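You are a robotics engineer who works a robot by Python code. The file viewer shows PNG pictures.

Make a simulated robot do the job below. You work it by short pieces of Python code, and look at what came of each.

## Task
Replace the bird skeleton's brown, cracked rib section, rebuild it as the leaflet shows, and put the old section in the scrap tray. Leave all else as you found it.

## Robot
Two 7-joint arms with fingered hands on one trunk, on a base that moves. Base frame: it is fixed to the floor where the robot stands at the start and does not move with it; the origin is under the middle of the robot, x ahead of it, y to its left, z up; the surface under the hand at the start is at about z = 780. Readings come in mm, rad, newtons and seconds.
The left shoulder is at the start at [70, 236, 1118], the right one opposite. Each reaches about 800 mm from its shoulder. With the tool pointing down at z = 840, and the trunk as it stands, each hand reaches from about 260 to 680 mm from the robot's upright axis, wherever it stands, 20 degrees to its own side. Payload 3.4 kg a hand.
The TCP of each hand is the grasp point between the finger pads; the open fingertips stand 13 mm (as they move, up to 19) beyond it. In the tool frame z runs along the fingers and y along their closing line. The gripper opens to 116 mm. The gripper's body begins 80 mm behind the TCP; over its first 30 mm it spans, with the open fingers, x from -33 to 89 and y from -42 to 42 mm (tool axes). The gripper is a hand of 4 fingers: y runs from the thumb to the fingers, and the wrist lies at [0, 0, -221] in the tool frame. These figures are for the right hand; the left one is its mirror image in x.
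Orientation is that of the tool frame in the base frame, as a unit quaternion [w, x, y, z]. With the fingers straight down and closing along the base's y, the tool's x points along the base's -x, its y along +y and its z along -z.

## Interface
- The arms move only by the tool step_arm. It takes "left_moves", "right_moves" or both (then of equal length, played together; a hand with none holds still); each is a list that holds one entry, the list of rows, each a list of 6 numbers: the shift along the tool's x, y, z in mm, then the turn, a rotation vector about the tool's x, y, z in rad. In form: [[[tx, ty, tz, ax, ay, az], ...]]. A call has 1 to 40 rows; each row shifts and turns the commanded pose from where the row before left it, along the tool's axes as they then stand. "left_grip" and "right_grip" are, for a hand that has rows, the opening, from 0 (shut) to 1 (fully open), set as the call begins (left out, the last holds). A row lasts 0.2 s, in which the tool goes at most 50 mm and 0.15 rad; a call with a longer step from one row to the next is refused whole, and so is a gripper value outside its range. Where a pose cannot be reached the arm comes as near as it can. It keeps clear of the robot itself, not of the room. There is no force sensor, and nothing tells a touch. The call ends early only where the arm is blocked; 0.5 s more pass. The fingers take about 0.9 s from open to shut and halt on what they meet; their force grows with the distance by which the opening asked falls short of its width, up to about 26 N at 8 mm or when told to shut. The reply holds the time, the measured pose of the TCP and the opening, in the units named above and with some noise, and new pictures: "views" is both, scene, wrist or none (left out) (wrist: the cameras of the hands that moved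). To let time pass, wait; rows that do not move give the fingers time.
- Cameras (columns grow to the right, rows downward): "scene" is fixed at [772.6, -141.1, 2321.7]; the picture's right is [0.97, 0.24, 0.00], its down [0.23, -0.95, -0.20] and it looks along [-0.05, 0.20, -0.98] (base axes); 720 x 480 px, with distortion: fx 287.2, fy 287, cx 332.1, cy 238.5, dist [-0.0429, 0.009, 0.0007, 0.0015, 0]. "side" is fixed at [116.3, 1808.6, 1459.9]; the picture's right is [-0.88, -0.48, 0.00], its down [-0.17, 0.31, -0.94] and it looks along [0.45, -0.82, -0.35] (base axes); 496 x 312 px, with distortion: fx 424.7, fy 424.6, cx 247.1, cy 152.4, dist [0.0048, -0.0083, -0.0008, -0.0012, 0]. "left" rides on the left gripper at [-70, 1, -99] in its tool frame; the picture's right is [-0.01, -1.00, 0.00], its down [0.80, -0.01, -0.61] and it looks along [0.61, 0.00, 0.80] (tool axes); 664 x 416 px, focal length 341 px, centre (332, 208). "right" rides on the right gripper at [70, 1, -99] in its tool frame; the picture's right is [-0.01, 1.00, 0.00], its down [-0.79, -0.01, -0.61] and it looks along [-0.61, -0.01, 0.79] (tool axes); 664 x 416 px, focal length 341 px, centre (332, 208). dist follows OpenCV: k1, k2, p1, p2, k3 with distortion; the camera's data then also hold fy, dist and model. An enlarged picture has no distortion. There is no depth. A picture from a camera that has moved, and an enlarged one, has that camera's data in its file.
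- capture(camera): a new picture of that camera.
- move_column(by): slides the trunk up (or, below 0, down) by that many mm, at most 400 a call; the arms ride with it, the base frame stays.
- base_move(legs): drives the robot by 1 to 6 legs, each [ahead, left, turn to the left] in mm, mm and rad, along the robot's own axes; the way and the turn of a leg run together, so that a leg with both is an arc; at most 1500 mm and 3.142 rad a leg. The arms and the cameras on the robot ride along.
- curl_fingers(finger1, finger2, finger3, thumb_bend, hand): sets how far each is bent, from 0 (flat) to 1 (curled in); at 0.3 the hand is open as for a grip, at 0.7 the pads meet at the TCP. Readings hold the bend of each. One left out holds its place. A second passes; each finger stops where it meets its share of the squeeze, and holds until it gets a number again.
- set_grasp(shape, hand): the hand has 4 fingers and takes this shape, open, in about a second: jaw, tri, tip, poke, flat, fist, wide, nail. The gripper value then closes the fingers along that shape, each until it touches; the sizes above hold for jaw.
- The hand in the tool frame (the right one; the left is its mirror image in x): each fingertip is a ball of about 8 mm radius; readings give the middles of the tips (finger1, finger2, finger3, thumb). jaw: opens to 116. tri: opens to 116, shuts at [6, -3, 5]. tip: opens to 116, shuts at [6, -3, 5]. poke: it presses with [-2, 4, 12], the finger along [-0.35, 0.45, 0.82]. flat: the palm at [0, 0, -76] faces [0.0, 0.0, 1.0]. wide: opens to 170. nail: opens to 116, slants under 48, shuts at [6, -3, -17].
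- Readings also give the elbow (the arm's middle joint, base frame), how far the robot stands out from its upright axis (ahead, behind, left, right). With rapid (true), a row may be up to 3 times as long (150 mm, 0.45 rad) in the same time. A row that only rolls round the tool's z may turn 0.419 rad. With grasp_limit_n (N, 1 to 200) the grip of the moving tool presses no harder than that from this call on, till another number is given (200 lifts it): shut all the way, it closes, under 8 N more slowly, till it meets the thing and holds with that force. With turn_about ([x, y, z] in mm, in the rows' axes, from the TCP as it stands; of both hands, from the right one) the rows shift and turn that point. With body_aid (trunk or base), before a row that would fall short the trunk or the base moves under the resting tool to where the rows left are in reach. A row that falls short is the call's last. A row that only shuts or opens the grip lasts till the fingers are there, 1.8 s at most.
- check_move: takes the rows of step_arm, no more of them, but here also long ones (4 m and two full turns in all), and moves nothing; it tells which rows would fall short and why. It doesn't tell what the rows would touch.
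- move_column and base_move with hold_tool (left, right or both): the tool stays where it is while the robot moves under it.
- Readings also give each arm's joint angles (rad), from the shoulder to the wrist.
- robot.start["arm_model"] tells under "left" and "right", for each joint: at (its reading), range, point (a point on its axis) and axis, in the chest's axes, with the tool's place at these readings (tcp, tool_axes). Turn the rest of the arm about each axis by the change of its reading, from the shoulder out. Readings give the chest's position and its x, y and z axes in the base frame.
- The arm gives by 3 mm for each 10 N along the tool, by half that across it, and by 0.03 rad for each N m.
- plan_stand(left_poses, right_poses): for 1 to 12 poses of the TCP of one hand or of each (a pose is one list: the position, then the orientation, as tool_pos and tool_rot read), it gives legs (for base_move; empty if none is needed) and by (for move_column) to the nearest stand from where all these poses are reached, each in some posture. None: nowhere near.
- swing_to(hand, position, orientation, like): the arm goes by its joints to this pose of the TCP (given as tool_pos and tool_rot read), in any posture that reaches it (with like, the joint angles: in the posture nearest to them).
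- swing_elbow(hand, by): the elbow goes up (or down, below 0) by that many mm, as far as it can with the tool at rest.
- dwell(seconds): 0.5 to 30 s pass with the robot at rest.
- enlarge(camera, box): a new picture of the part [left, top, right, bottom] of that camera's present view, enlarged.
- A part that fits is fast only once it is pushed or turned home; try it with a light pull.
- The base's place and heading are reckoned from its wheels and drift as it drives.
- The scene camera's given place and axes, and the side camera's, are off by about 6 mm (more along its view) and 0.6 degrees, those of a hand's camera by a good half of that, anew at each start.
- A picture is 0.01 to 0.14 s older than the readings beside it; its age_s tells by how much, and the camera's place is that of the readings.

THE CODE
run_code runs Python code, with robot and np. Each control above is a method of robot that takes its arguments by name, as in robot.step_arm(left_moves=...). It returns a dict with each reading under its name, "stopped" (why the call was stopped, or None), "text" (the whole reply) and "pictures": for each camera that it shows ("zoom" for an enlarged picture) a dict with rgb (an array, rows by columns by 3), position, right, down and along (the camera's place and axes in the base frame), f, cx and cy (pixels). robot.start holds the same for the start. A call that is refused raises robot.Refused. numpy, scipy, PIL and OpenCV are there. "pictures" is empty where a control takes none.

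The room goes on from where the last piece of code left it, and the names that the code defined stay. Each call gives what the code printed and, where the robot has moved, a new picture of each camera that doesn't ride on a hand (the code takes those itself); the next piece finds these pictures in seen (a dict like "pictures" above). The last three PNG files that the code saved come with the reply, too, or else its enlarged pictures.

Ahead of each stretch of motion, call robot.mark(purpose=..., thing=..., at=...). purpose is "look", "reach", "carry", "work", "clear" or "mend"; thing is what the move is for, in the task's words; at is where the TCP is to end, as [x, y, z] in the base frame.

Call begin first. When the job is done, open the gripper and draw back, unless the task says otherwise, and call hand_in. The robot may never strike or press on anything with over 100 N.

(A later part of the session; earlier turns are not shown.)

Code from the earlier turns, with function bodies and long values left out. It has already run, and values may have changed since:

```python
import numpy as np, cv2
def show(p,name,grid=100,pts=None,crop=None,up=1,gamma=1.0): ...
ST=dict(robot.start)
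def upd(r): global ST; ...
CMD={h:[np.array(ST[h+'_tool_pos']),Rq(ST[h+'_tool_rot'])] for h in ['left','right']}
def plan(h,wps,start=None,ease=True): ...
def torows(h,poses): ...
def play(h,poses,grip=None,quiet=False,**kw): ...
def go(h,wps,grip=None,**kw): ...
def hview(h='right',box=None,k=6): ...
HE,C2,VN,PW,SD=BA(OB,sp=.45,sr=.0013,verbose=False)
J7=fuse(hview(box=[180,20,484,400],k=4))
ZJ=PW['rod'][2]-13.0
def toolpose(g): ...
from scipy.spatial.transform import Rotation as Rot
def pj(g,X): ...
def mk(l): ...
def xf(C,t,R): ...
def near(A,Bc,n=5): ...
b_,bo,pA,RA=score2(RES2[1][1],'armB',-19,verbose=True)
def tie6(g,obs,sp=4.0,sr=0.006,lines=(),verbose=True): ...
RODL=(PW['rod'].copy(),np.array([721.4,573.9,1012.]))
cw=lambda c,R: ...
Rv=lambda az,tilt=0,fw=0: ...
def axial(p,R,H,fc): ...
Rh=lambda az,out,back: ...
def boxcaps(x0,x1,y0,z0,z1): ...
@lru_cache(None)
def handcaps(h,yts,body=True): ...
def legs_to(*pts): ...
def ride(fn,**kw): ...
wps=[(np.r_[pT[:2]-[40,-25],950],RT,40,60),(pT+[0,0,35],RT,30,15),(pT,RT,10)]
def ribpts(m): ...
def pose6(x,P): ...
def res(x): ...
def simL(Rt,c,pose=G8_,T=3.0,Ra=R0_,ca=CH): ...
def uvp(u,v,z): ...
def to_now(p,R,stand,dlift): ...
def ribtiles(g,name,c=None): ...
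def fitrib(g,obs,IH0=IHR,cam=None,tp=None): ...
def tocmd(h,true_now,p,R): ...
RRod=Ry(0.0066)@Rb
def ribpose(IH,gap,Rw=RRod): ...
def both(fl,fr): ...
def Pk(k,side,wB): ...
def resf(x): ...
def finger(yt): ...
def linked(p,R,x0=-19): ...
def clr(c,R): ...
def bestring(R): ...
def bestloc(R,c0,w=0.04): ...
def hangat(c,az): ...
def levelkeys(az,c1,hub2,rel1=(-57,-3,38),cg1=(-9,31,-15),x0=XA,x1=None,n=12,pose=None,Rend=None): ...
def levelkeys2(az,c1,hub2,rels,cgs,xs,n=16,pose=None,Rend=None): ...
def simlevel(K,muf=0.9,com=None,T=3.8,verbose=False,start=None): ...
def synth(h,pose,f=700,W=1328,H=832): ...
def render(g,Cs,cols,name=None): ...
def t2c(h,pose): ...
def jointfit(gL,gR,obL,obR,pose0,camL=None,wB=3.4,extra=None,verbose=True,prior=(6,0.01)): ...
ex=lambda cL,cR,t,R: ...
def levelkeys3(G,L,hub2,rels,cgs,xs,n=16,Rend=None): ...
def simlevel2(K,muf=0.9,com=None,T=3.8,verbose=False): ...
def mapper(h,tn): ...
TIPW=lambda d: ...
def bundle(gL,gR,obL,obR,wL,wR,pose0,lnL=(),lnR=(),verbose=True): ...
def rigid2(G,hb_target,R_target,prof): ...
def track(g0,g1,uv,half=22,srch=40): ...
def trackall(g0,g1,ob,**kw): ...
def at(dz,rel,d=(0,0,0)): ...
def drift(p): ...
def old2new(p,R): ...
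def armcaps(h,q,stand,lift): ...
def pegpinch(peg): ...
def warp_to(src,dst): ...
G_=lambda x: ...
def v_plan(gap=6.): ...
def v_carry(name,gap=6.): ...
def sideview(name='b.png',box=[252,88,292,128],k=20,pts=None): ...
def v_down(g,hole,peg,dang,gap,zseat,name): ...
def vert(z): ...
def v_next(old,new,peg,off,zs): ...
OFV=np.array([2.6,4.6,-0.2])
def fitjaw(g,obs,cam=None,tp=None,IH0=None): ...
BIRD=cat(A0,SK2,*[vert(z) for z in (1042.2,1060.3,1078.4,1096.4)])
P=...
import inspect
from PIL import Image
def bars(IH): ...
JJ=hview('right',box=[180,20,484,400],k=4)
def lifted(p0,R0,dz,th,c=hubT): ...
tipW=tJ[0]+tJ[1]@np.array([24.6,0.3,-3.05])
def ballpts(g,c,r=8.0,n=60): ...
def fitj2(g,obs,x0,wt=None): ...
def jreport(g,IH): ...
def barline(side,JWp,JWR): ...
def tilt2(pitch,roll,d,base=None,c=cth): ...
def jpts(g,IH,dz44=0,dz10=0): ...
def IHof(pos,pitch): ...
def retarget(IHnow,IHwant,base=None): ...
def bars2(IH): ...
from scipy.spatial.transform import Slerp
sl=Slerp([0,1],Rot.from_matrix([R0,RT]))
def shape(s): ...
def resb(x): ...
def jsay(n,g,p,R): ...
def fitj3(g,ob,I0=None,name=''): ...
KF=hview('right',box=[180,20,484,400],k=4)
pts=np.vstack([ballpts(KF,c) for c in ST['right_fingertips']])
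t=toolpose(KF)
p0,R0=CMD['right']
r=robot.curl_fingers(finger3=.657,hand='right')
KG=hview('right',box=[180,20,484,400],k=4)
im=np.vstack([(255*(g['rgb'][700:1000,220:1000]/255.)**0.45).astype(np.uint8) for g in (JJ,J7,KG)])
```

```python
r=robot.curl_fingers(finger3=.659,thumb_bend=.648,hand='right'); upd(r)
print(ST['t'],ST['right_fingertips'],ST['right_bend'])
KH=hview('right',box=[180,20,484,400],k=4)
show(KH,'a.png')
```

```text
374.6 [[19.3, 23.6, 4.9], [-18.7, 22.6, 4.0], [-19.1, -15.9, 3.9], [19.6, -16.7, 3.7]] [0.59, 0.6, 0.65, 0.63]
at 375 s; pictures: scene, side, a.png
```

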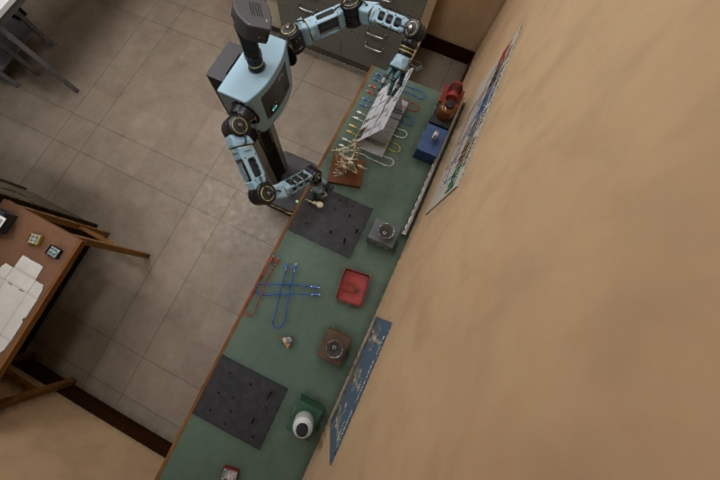

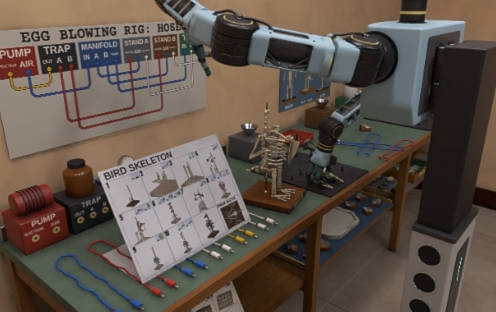

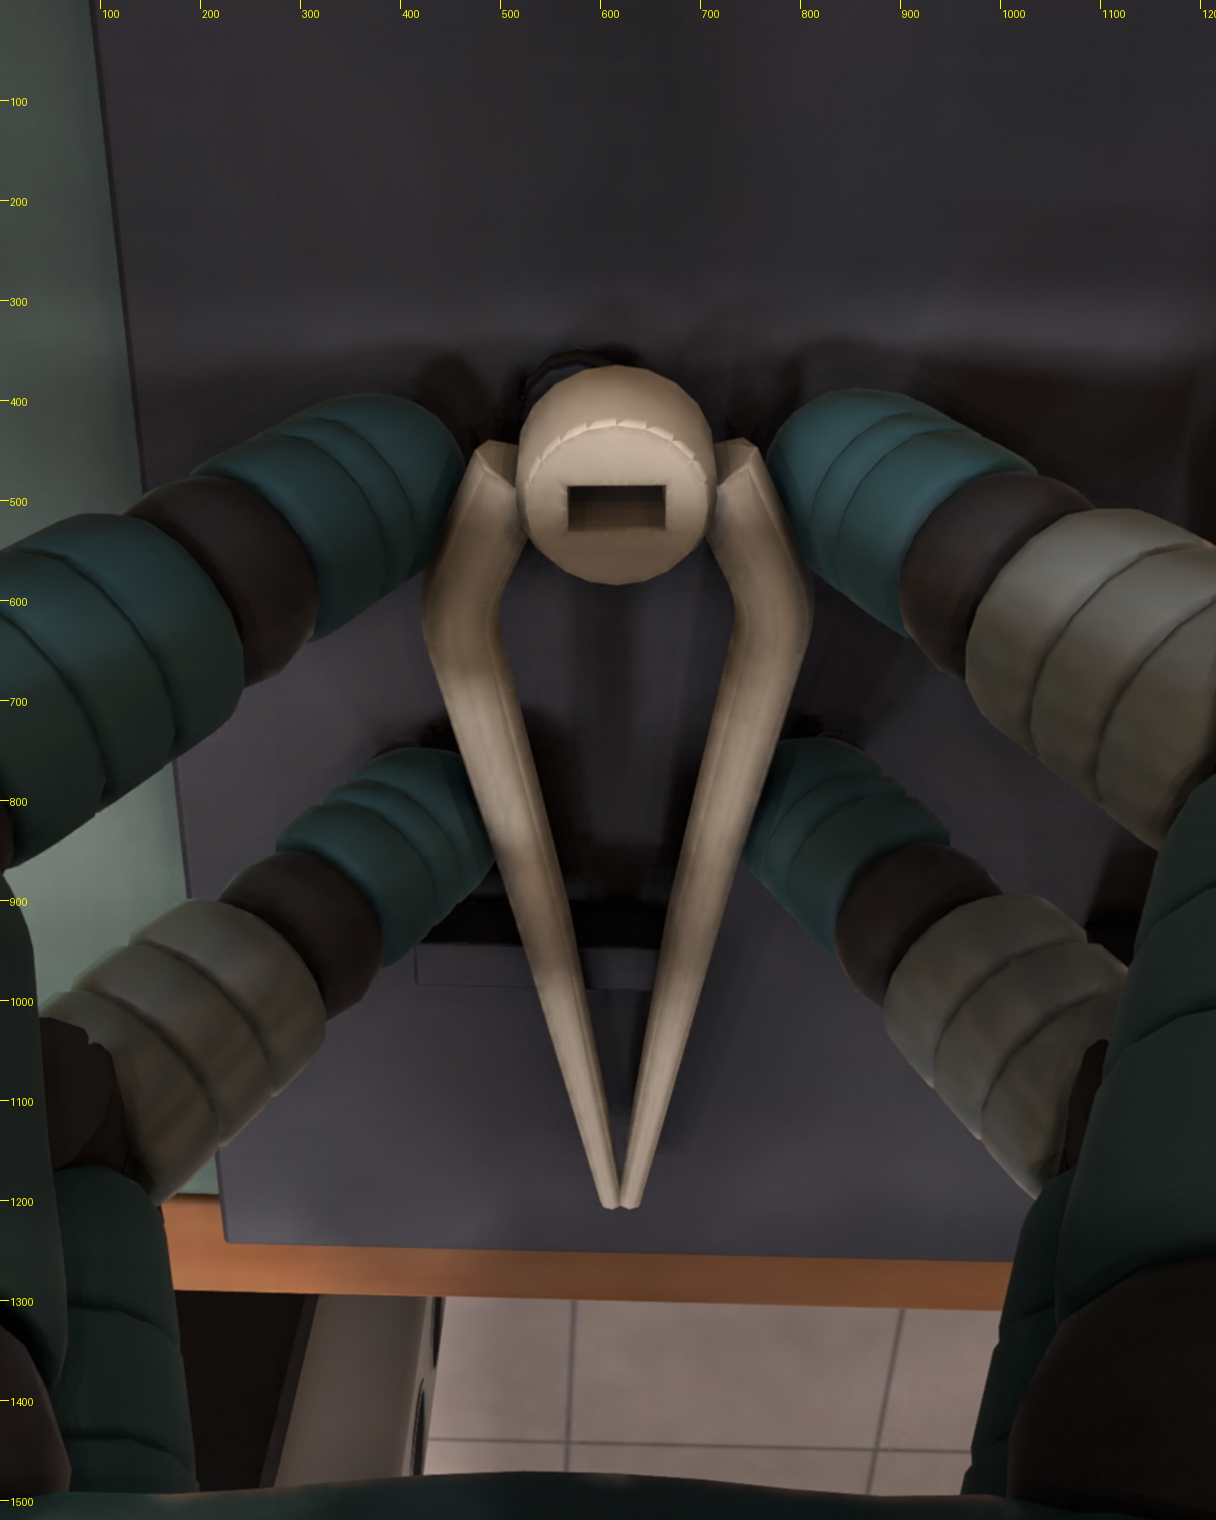

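```python
p0,R0=CMD['right']
Q=[lifted(p0,R0,dz,th,c=np.array([19,0,5.])) for dz,th in [(2,-.3),(6,-1.3),(10,-2.6),(12,-3.2)]]
robot.mark(purpose='carry',thing='jaw',at=[float(x) for x in Q[-1][0]])
r=play('right',Q)
KI=hview('right',box=[180,20,484,400],k=4)
print(ST['right_fingertips'],ST['right_bend'])
show(KI,'a.png')
show(KI,'b.png',grid=20,crop=[380,330,840,670],up=3,gamma=0.6)
```

```text
right t 375.9 pos [588.5 400.  820.1] off [ 2.29 -0.63 -3.  ] rot(mrad) [  4.67  -6.57 -10.39] gap 25.7 q [0.934, 0.747, -1.744, 1.761, 0.777, -1.058, 2.793]
[[19.3, 23.6, 4.9], [-18.7, 22.6, 4.0], [-19.1, -15.9, 3.9], [19.6, -16.7, 3.7]] [0.59, 0.6, 0.65, 0.63]
at 376 s; pictures: scene, side, a.png, b.png
```

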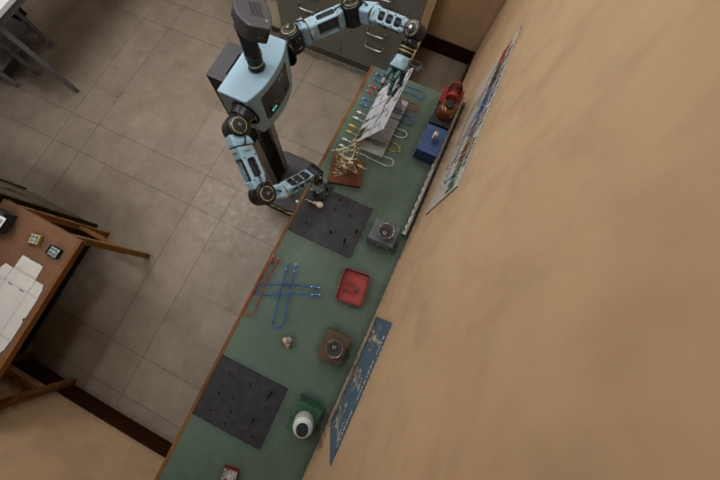

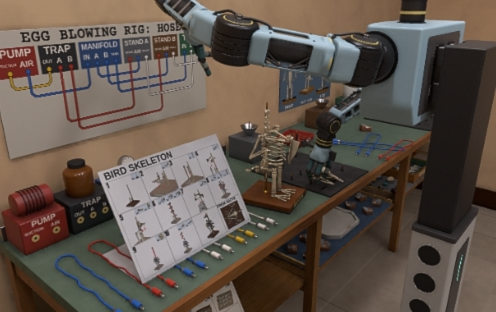

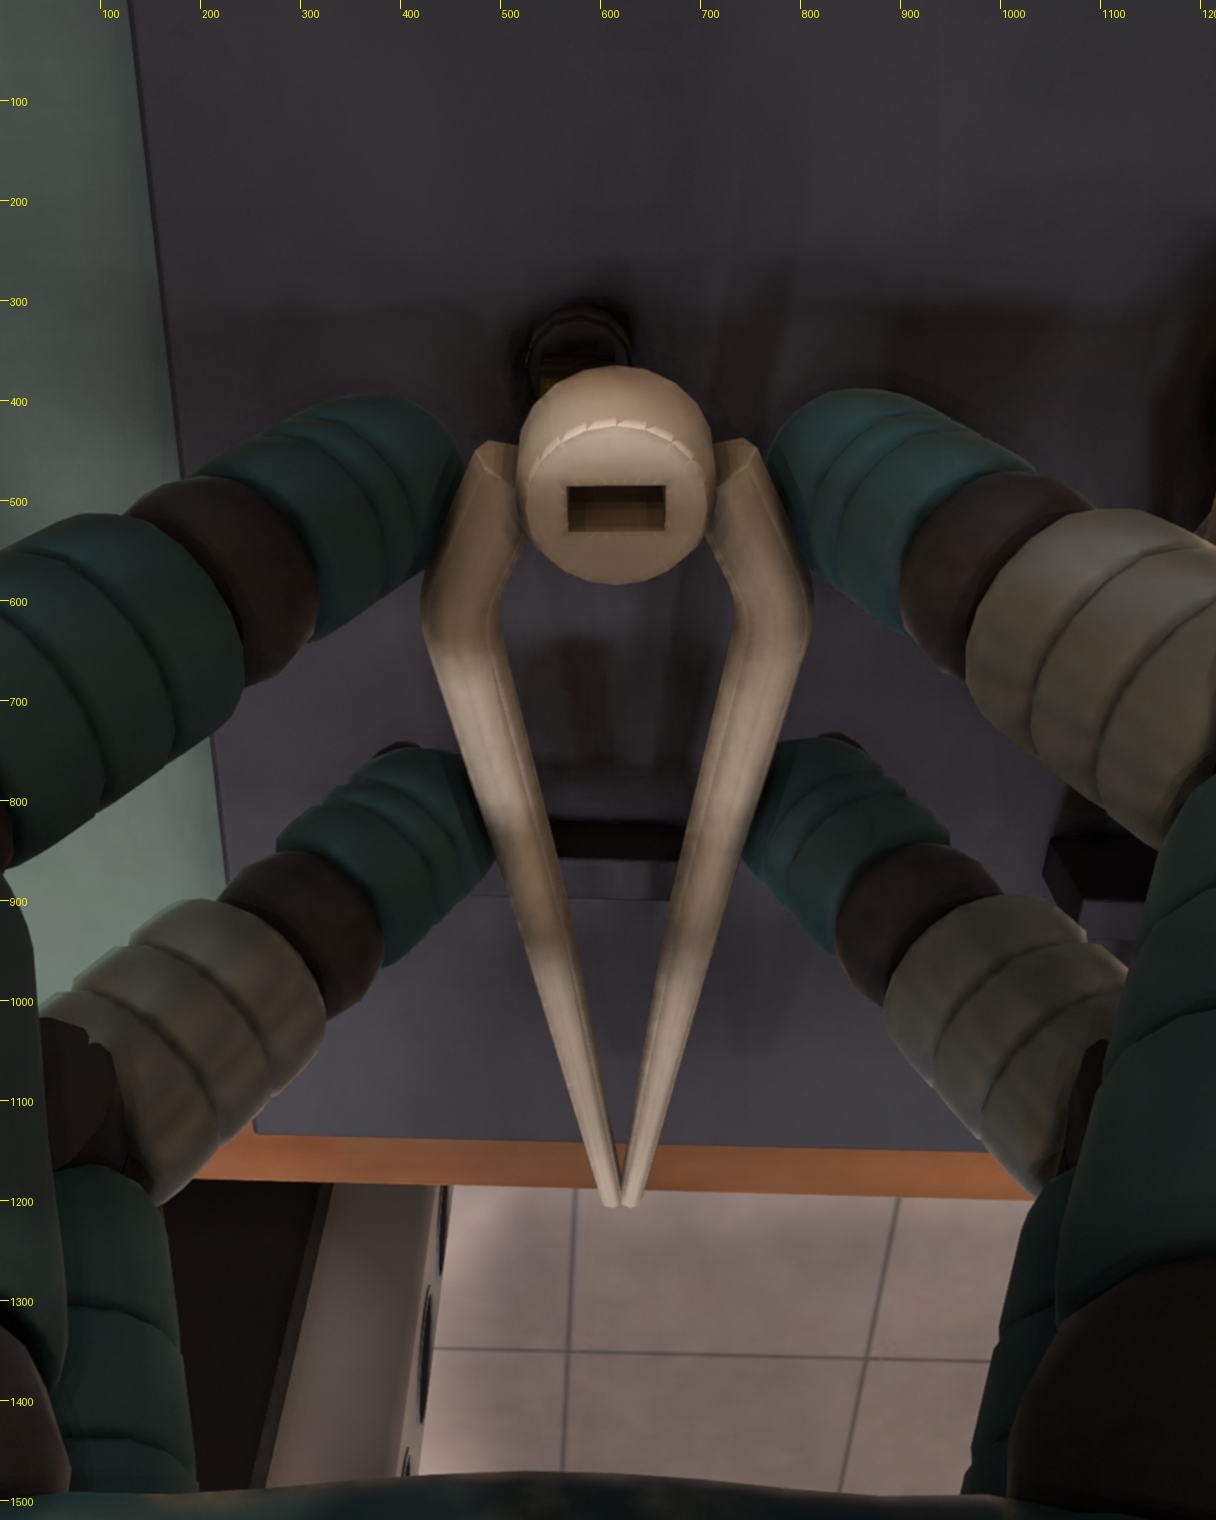

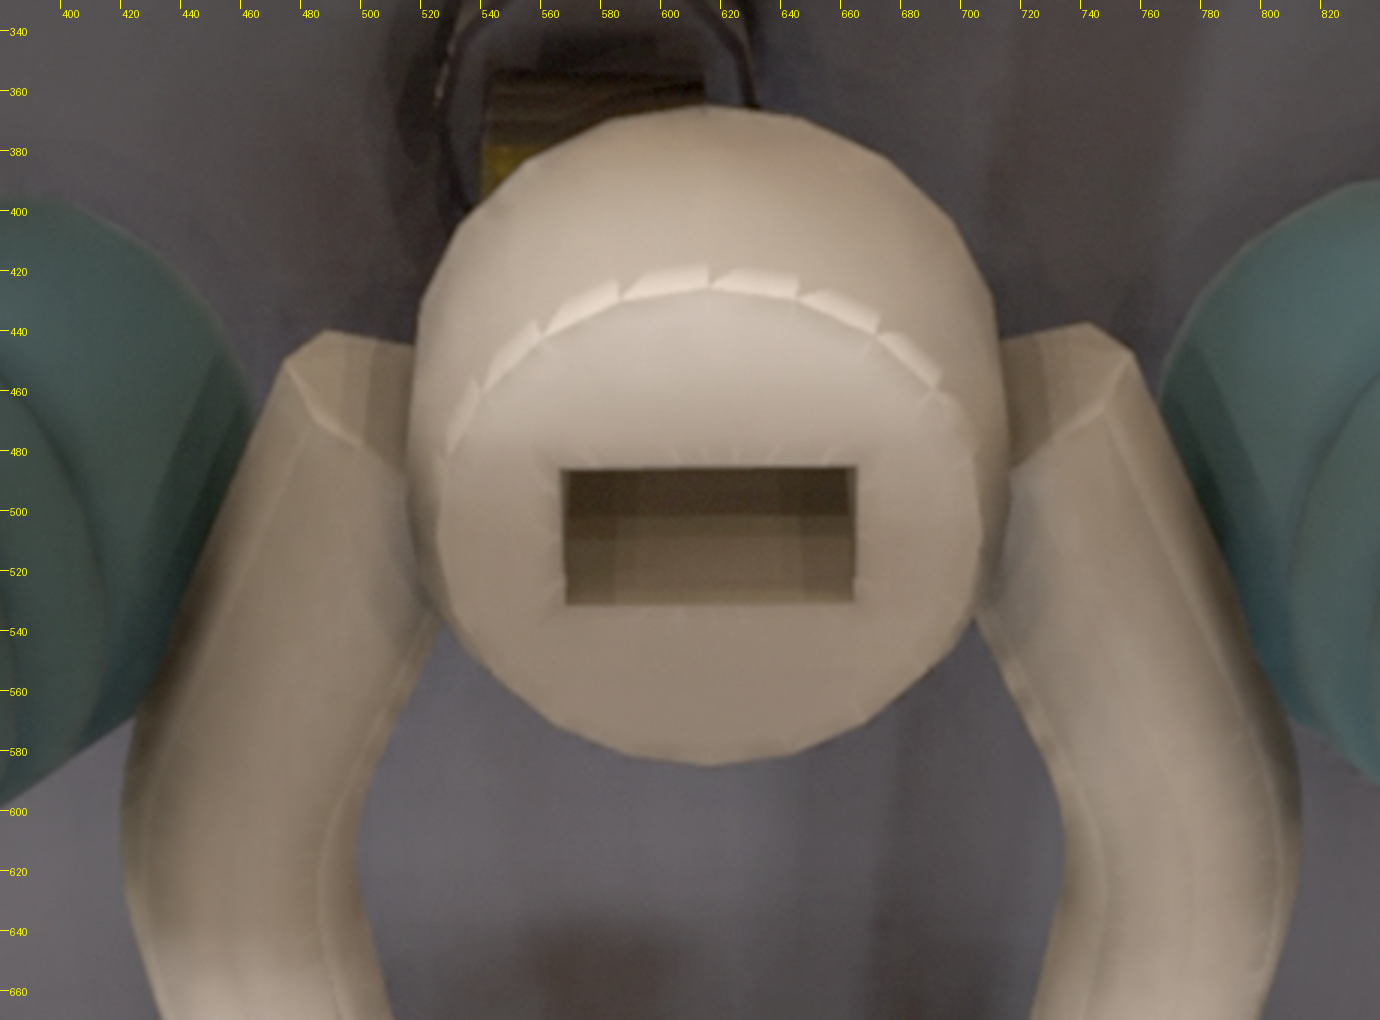

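```python
II=fitj3(KI,dict(bl=(567,486.5),br=(665.7,485),fl=(568.5,531.5),fr=(665,531),vL=(474.5,450),vR=(757.5,447.5),uL=(489,440),uR=(743,437.5),tL=(611,1204),tR=(631,1204)),name='KI')
print(RRod,OFV,TIPW(0),ZJ)
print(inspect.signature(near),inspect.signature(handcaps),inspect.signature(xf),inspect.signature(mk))
Rh=Rot.from_rotvec([0,0,np.radians(0.85)]).as_matrix()
def jawcmd(IH,ztop,off=None):
    Rt=RRod@IH[1].T
    hub=PW['rod']+RRod[:,2]*(ztop-PW['rod'][2])
    pt=hub-Rt@IH[0]
    return pt-(OFV if off is None else off), Rh.T@Rt
pA,RA=jawcmd(II,1128.8+10.4+20)
print(pA,RA)
p0,R0=CMD['right']
sl=Slerp([0,1],Rot.from_matrix([R0,RA]))
wps=[(p0+[4,2,60],sl(0.3).as_matrix(),22,30),(np.array([615,430,1100.]),sl(0.75).as_matrix(),36,70),(np.array([672,530,1192.]),RA,30,40),(pA+[0,0,22],RA,14,12),(pA,RA,9)]
P=plan('right',wps)
for i,(p,R) in enumerate(P): print(i,np.round(p,1),np.round(R[:,0],2))
print(robot.check_move(right_moves=[torows('right',P)])['text'][:500])
```

```text
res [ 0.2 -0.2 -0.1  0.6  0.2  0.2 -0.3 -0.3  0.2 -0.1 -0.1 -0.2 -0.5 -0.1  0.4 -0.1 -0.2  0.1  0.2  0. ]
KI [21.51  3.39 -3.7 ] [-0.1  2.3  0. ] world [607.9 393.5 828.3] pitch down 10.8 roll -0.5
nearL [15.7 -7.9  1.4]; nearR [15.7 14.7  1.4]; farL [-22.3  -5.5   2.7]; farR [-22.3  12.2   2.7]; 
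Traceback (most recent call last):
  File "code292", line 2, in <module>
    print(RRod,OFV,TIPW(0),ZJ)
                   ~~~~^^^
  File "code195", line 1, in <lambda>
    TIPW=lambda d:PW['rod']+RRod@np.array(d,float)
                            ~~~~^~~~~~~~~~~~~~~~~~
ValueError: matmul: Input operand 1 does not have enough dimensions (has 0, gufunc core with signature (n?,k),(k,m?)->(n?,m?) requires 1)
at 376 s; pictures: none, as the robot has not moved
```

```python
print(RRod,OFV,ZJ)
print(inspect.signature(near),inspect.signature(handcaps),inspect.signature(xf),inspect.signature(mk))
Rh=Rot.from_rotvec([0,0,np.radians(0.85)]).as_matrix()
def jawcmd(IH,ztop,off=None):
    Rt=RRod@IH[1].T
    hub=PW['rod']+RRod[:,2]*(ztop-PW['rod'][2])
    pt=hub-Rt@IH[0]
    return pt-(OFV if off is None else off), Rh.T@Rt
pA,RA=jawcmd(II,1128.8+10.4+20)
print(pA,RA)
p0,R0=CMD['right']
sl=Slerp([0,1],Rot.from_matrix([R0,RA]))
wps=[(p0+[4,2,60],sl(0.3).as_matrix(),22,30),(np.array([615,430,1100.]),sl(0.75).as_matrix(),36,70),(np.array([672,530,1192.]),RA,30,40),(pA+[0,0,22],RA,14,12),(pA,RA,9)]
P=plan('right',wps)
for i,(p,R) in enumerate(P): print(i,np.round(p,1),np.round(R[:,0],2))
print(robot.check_move(right_moves=[torows('right',P)])['text'][:500])
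```

```text
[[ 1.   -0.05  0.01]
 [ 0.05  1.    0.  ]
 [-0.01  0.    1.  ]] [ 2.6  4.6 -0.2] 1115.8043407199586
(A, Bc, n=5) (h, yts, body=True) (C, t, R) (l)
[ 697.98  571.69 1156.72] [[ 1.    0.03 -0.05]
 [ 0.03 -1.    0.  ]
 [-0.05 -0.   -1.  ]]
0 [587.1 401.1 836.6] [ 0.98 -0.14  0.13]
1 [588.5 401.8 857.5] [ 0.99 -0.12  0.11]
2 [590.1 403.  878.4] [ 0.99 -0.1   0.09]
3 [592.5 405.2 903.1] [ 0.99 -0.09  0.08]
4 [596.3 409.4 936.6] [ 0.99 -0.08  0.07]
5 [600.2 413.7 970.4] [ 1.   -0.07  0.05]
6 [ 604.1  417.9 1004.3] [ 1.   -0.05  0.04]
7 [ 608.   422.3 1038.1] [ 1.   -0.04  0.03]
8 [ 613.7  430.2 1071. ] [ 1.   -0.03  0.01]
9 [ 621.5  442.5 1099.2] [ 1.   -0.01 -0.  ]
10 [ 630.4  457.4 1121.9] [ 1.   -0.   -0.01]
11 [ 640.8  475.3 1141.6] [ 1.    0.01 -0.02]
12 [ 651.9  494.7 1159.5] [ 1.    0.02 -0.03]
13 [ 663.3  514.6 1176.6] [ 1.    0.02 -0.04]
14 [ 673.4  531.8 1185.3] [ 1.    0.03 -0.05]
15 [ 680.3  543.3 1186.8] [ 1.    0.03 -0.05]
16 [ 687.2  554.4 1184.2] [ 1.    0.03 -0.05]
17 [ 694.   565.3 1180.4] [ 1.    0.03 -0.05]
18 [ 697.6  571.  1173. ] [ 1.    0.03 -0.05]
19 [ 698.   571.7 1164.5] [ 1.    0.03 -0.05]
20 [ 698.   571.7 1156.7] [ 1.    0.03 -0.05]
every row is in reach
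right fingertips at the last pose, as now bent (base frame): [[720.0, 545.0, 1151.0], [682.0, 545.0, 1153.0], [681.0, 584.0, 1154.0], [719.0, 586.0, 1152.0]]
at 376 s; pictures: scene, side
```

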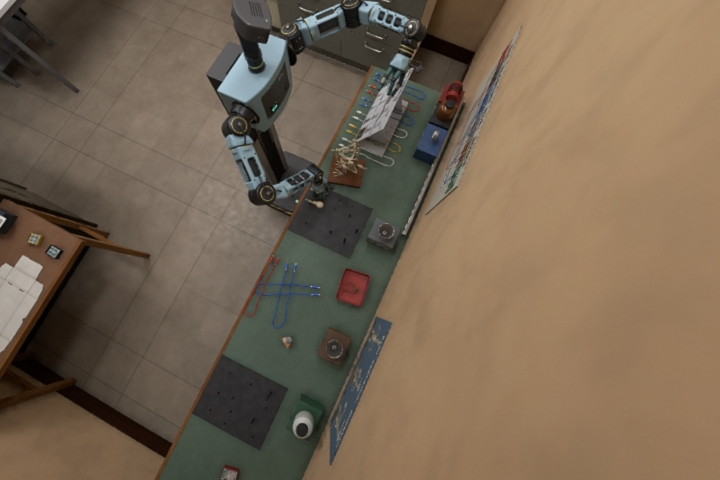

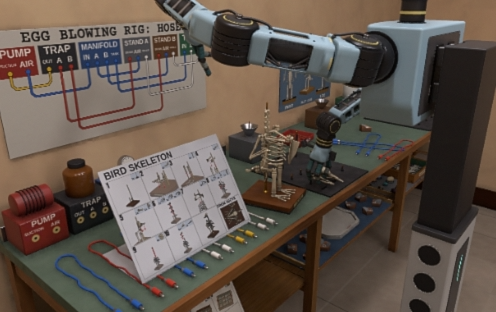

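```python
HC=handcaps('right',(23.6,22.6,-15.9,-16.7))
import io,contextlib
def mind(A,B):
    with contextlib.redirect_stdout(io.StringIO()): r=near(A,B,1)
    return r
for i in (4,7,9,11,13,16,20):
    print(i,mind(xf(HC,P[i][0]+OFV,P[i][1]),BIRD))
```

```text
4 [('prox+x-y', 'handA', 71.6)]
7 [('tip+x-y', 'radA', 80.6)]
9 [('tip+x-y', 'whubA', 87.5)]
11 [('mid+x-y', 'rod', 77.1)]
13 [('tip+x-y', 'rod', 55.3)]
16 [('tip+x-y', 'rod', 43.5)]
20 [('tip+x+y', 'rod', 20.9)]
at 376 s; pictures: none, as the robot has not moved
```

```python
pS,RS=jawcmd(II,ZJ)
robot.mark(purpose='carry',thing='jaw',at=[float(x) for x in pS])
r=play('right',P)
KJ=hview('right',box=[180,20,484,400],k=4)
print(ST['right_fingertips'],ST['right_bend'])
show(KJ,'a.png')
show(KJ,'b.png',grid=20,crop=[420,240,820,620],up=3.2,gamma=0.7)
```

```text
right t 381.2 pos [ 701.4  568.  1156.9] off [ 3.42 -3.69  0.18] rot(mrad) [ 2.08 -7.18 -8.03] gap 25.7 q [1.62, 0.14, -1.457, 1.372, 1.628, -1.717, 2.555]
[[19.3, 23.6, 4.9], [-18.7, 22.6, 4.0], [-19.1, -15.9, 3.9], [19.6, -16.7, 3.7]] [0.59, 0.6, 0.65, 0.63]
at 381 s; pictures: scene, side, a.png, b.png
```

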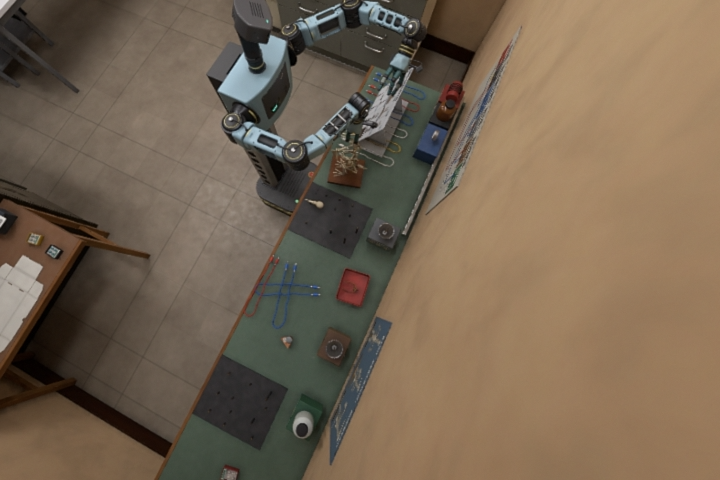

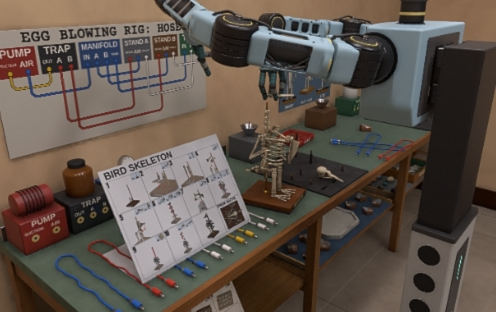

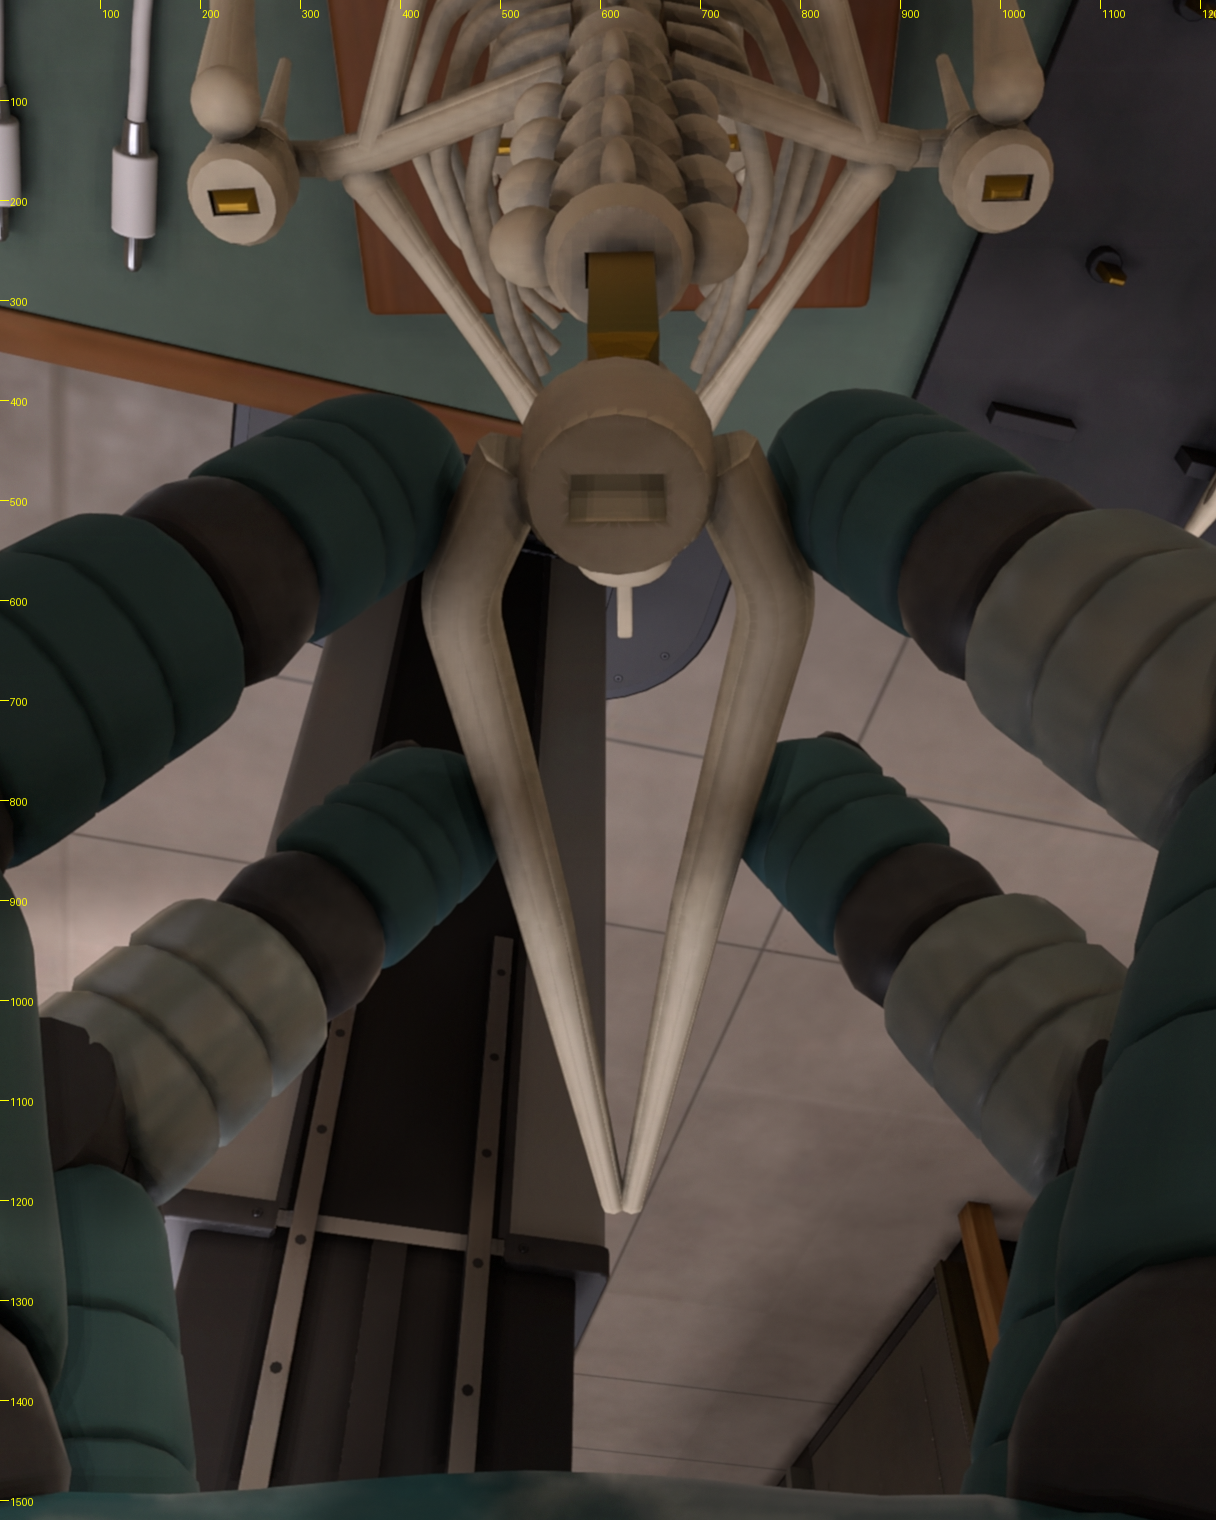

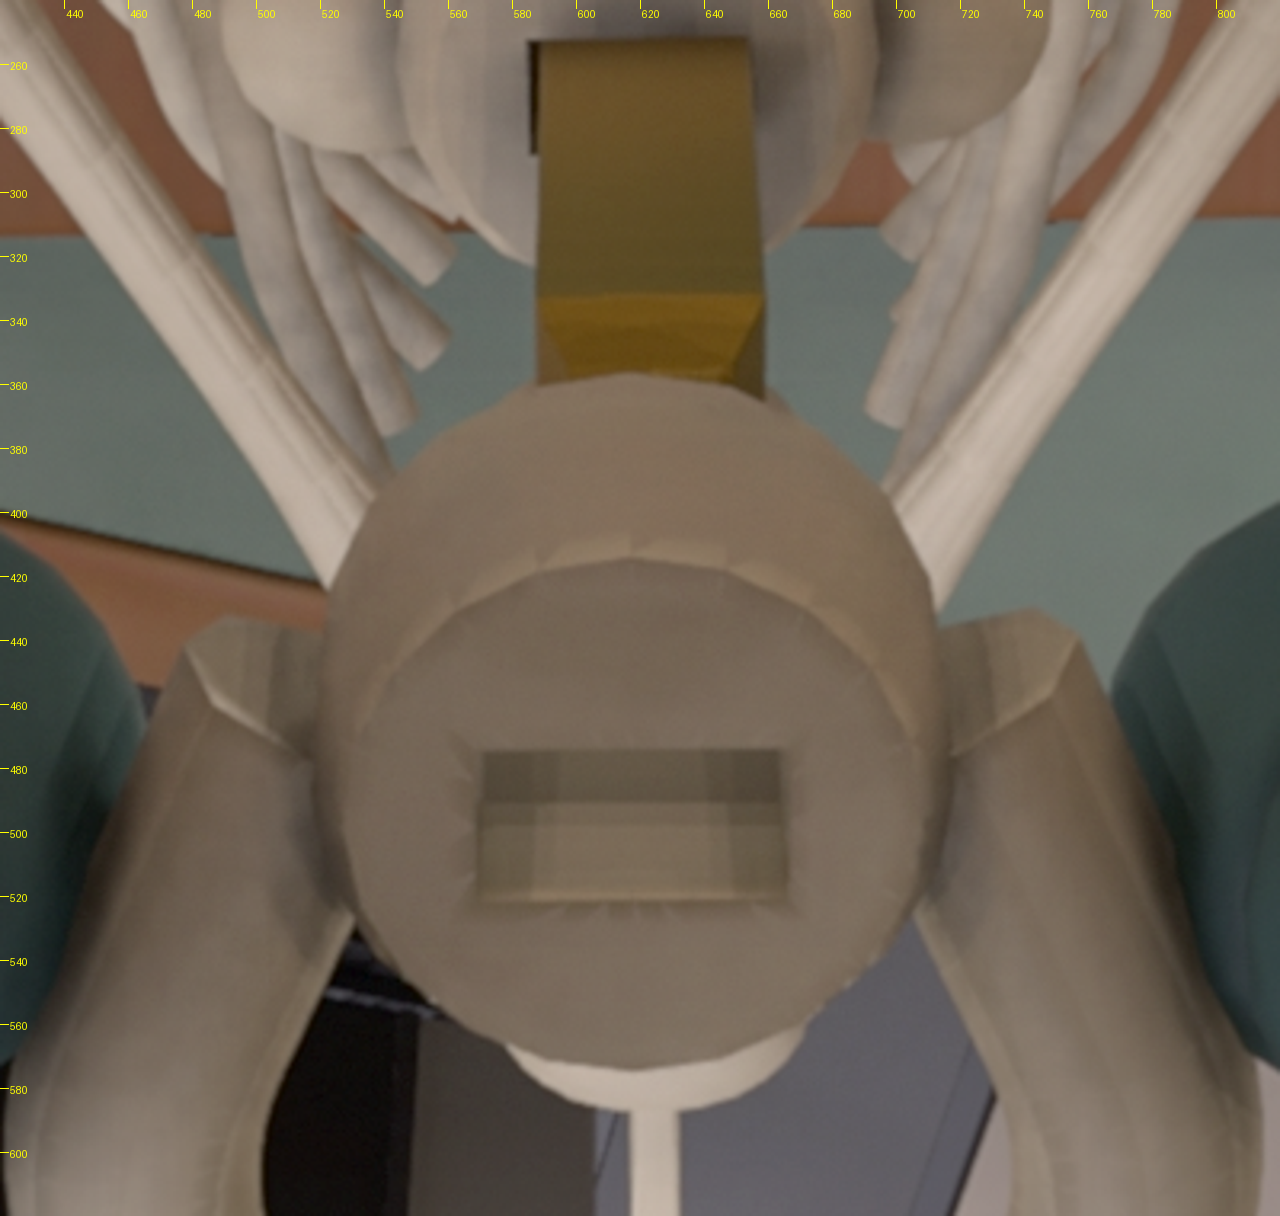

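```python
IK=fitj3(KJ,dict(bl=(568,474),br=(665.3,473.5),fl=(569,522),fr=(665.5,521.3),vL=(477.5,442),vR=(757,439),uL=(491,432.5),uR=(744,430),tL=(613,1210),tR=(633,1210)),name='KJ')
show(KJ,'a.png',grid=10,crop=[170,150,310,260],up=6,gamma=0.7)
show(KJ,'b.png',grid=10,crop=[930,130,1070,240],up=6,gamma=0.7)
show(KJ,'c.png',grid=10,crop=[560,235,690,385],up=6,gamma=0.7)
print(RODL)
```

```text
res [ 0.1  1.7  0.3  1.5  0.8 -1.2 -0.8 -1.1 -0.3 -0.9  0.  -0.2 -0.1 -0.5 -0.2 -0.1 -0.2  0.2  0.4  0.2]
KJ [21.71  3.44 -2.27] [-0.7  0.8 -0.1] world [ 722.   566.7 1157.8] pitch down -1.7 roll -0.5
nearL [15.8 -7.8  2.8]; nearR [15.8 14.8  2.5]; farL [-22.2  -5.3   3.1]; farR [-22.2  12.4   2.9]; 
(array([ 722.17,  573.91, 1128.8 ]), array([ 721.4,  573.9, 1012. ]))
at 381 s; pictures: a.png, b.png, c.png
```

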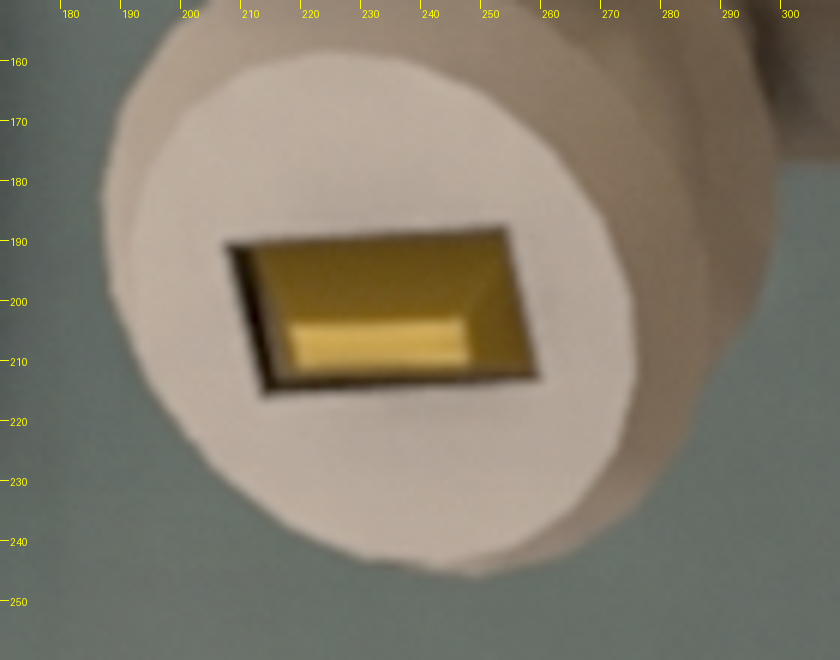

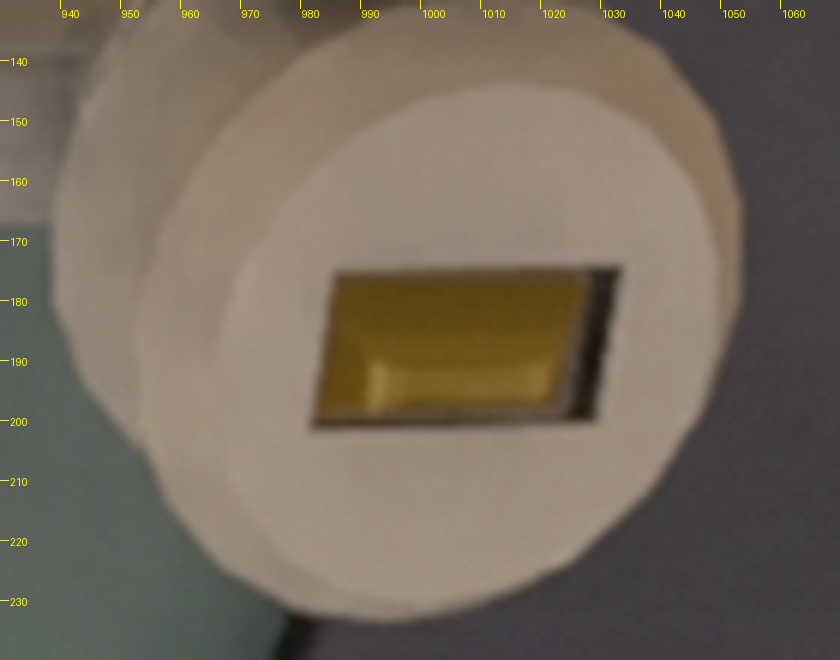

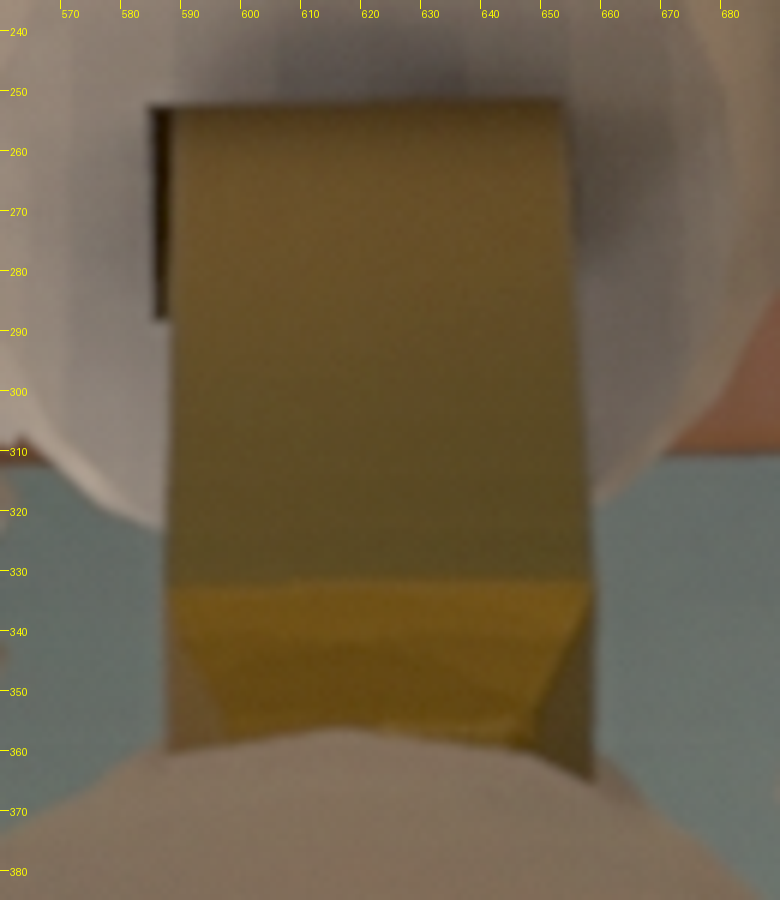

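```python
cam,(pt,Rt)=tie6(KJ,[('wingL',233.2,207.3),('wingR',1006.7,194.3),(TIPW((0.6,0,0)),622.6,355.8),(TIPW((1.75,0,-23.4)),621.0,252.0)],lines=[(RODL,622.8,300)])
print('true-cmd',pt-CMD['right'][0], np.degrees(Rot.from_matrix(Rt@CMD['right'][1].T).as_rotvec()))
def jrel(pt,Rt,IH):
    top=pt+Rt@IH[0]; Rj=Rt@IH[1]
    print('top',np.round(RRod.T@(top-PW['rod']),2),'bottom',np.round(RRod.T@(top-Rj[:,2]*10.4-PW['rod']),2),'rot deg',np.round(np.degrees(Rot.from_matrix(RRod.T@Rj).as_rotvec()),2))
jrel(pt,Rt,IK)
for d in [(1.75,3.5,-3),(1.75,-3.5,-3),(1.75,0,-3),(0.6,0,0),(1.75,0,-23.4)]: print(d,pj(cam,TIPW(d)))
```

```text
tie [1.3 8.1 0. ] [ 0.03 -0.04  0.23] res [ 0.1  0.3  0.2 -0.8 -0.  -0.3 -0.1  0.8 -0.4  0.3  2.   0.   0.2 -0.2  0.7] tool [ 701.5  577.4 1156.5] tool-cmd [ 3.5  5.7 -0.2]
true-cmd [ 3.52  5.69 -0.2 ] [ 0.07 -0.22 -0.03]
top [ 1.05  0.67 29.04] bottom [ 0.82  0.59 18.65] rot deg [-0.45  1.28 -0.74]
(1.75, 3.5, -3) [585.87 330.84]
(1.75, -3.5, -3) [658.21 329.09]
(1.75, 0, -3) [622.02 329.96]
(0.6, 0, 0) [622.5  353.95]
(1.75, 0, -23.4) [620.5  256.09]
at 381 s; pictures: none, as the robot has not moved
```

```python
def jawtarget(IH,zb,d=(0,0),pt=None,Rt=None):
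    Rw=RRod@IH[1].T
    top=PW['rod']+RRod@np.array([d[0],d[1],zb+10.4])
    return tocmd('right',(pt,Rt),top-Rw@IH[0],Rw)
pB,RB=jawtarget(IK,2.5,(-0.15,0),pt,Rt)
print(pB-CMD['right'][0])
r=go('right',[(pB,RB,6)])
KK=hview('right',box=[180,20,484,400],k=4)
show(KK,'a.png',grid=20,crop=[420,260,820,640],up=3.2,gamma=0.7)
Image.fromarray(np.hstack([(255*(KK['rgb'][190:330,a:a+160]/255.)**.7).astype(np.uint8) for a in (130,960)])).resize((1600,700),Image.BICUBIC).save('b.png')
```

```text
[ -1.29  -0.97 -16.59]
right t 382.3 pos [ 700.8  567.7 1141. ] off [ 4.11 -3.02  0.87] rot(mrad) [ 2.07 -5.   -9.03] gap 25.7 q [1.588, 0.169, -1.47, 1.426, 1.595, -1.676, 2.562]
at 382 s; pictures: scene, side, a.png, b.png
```

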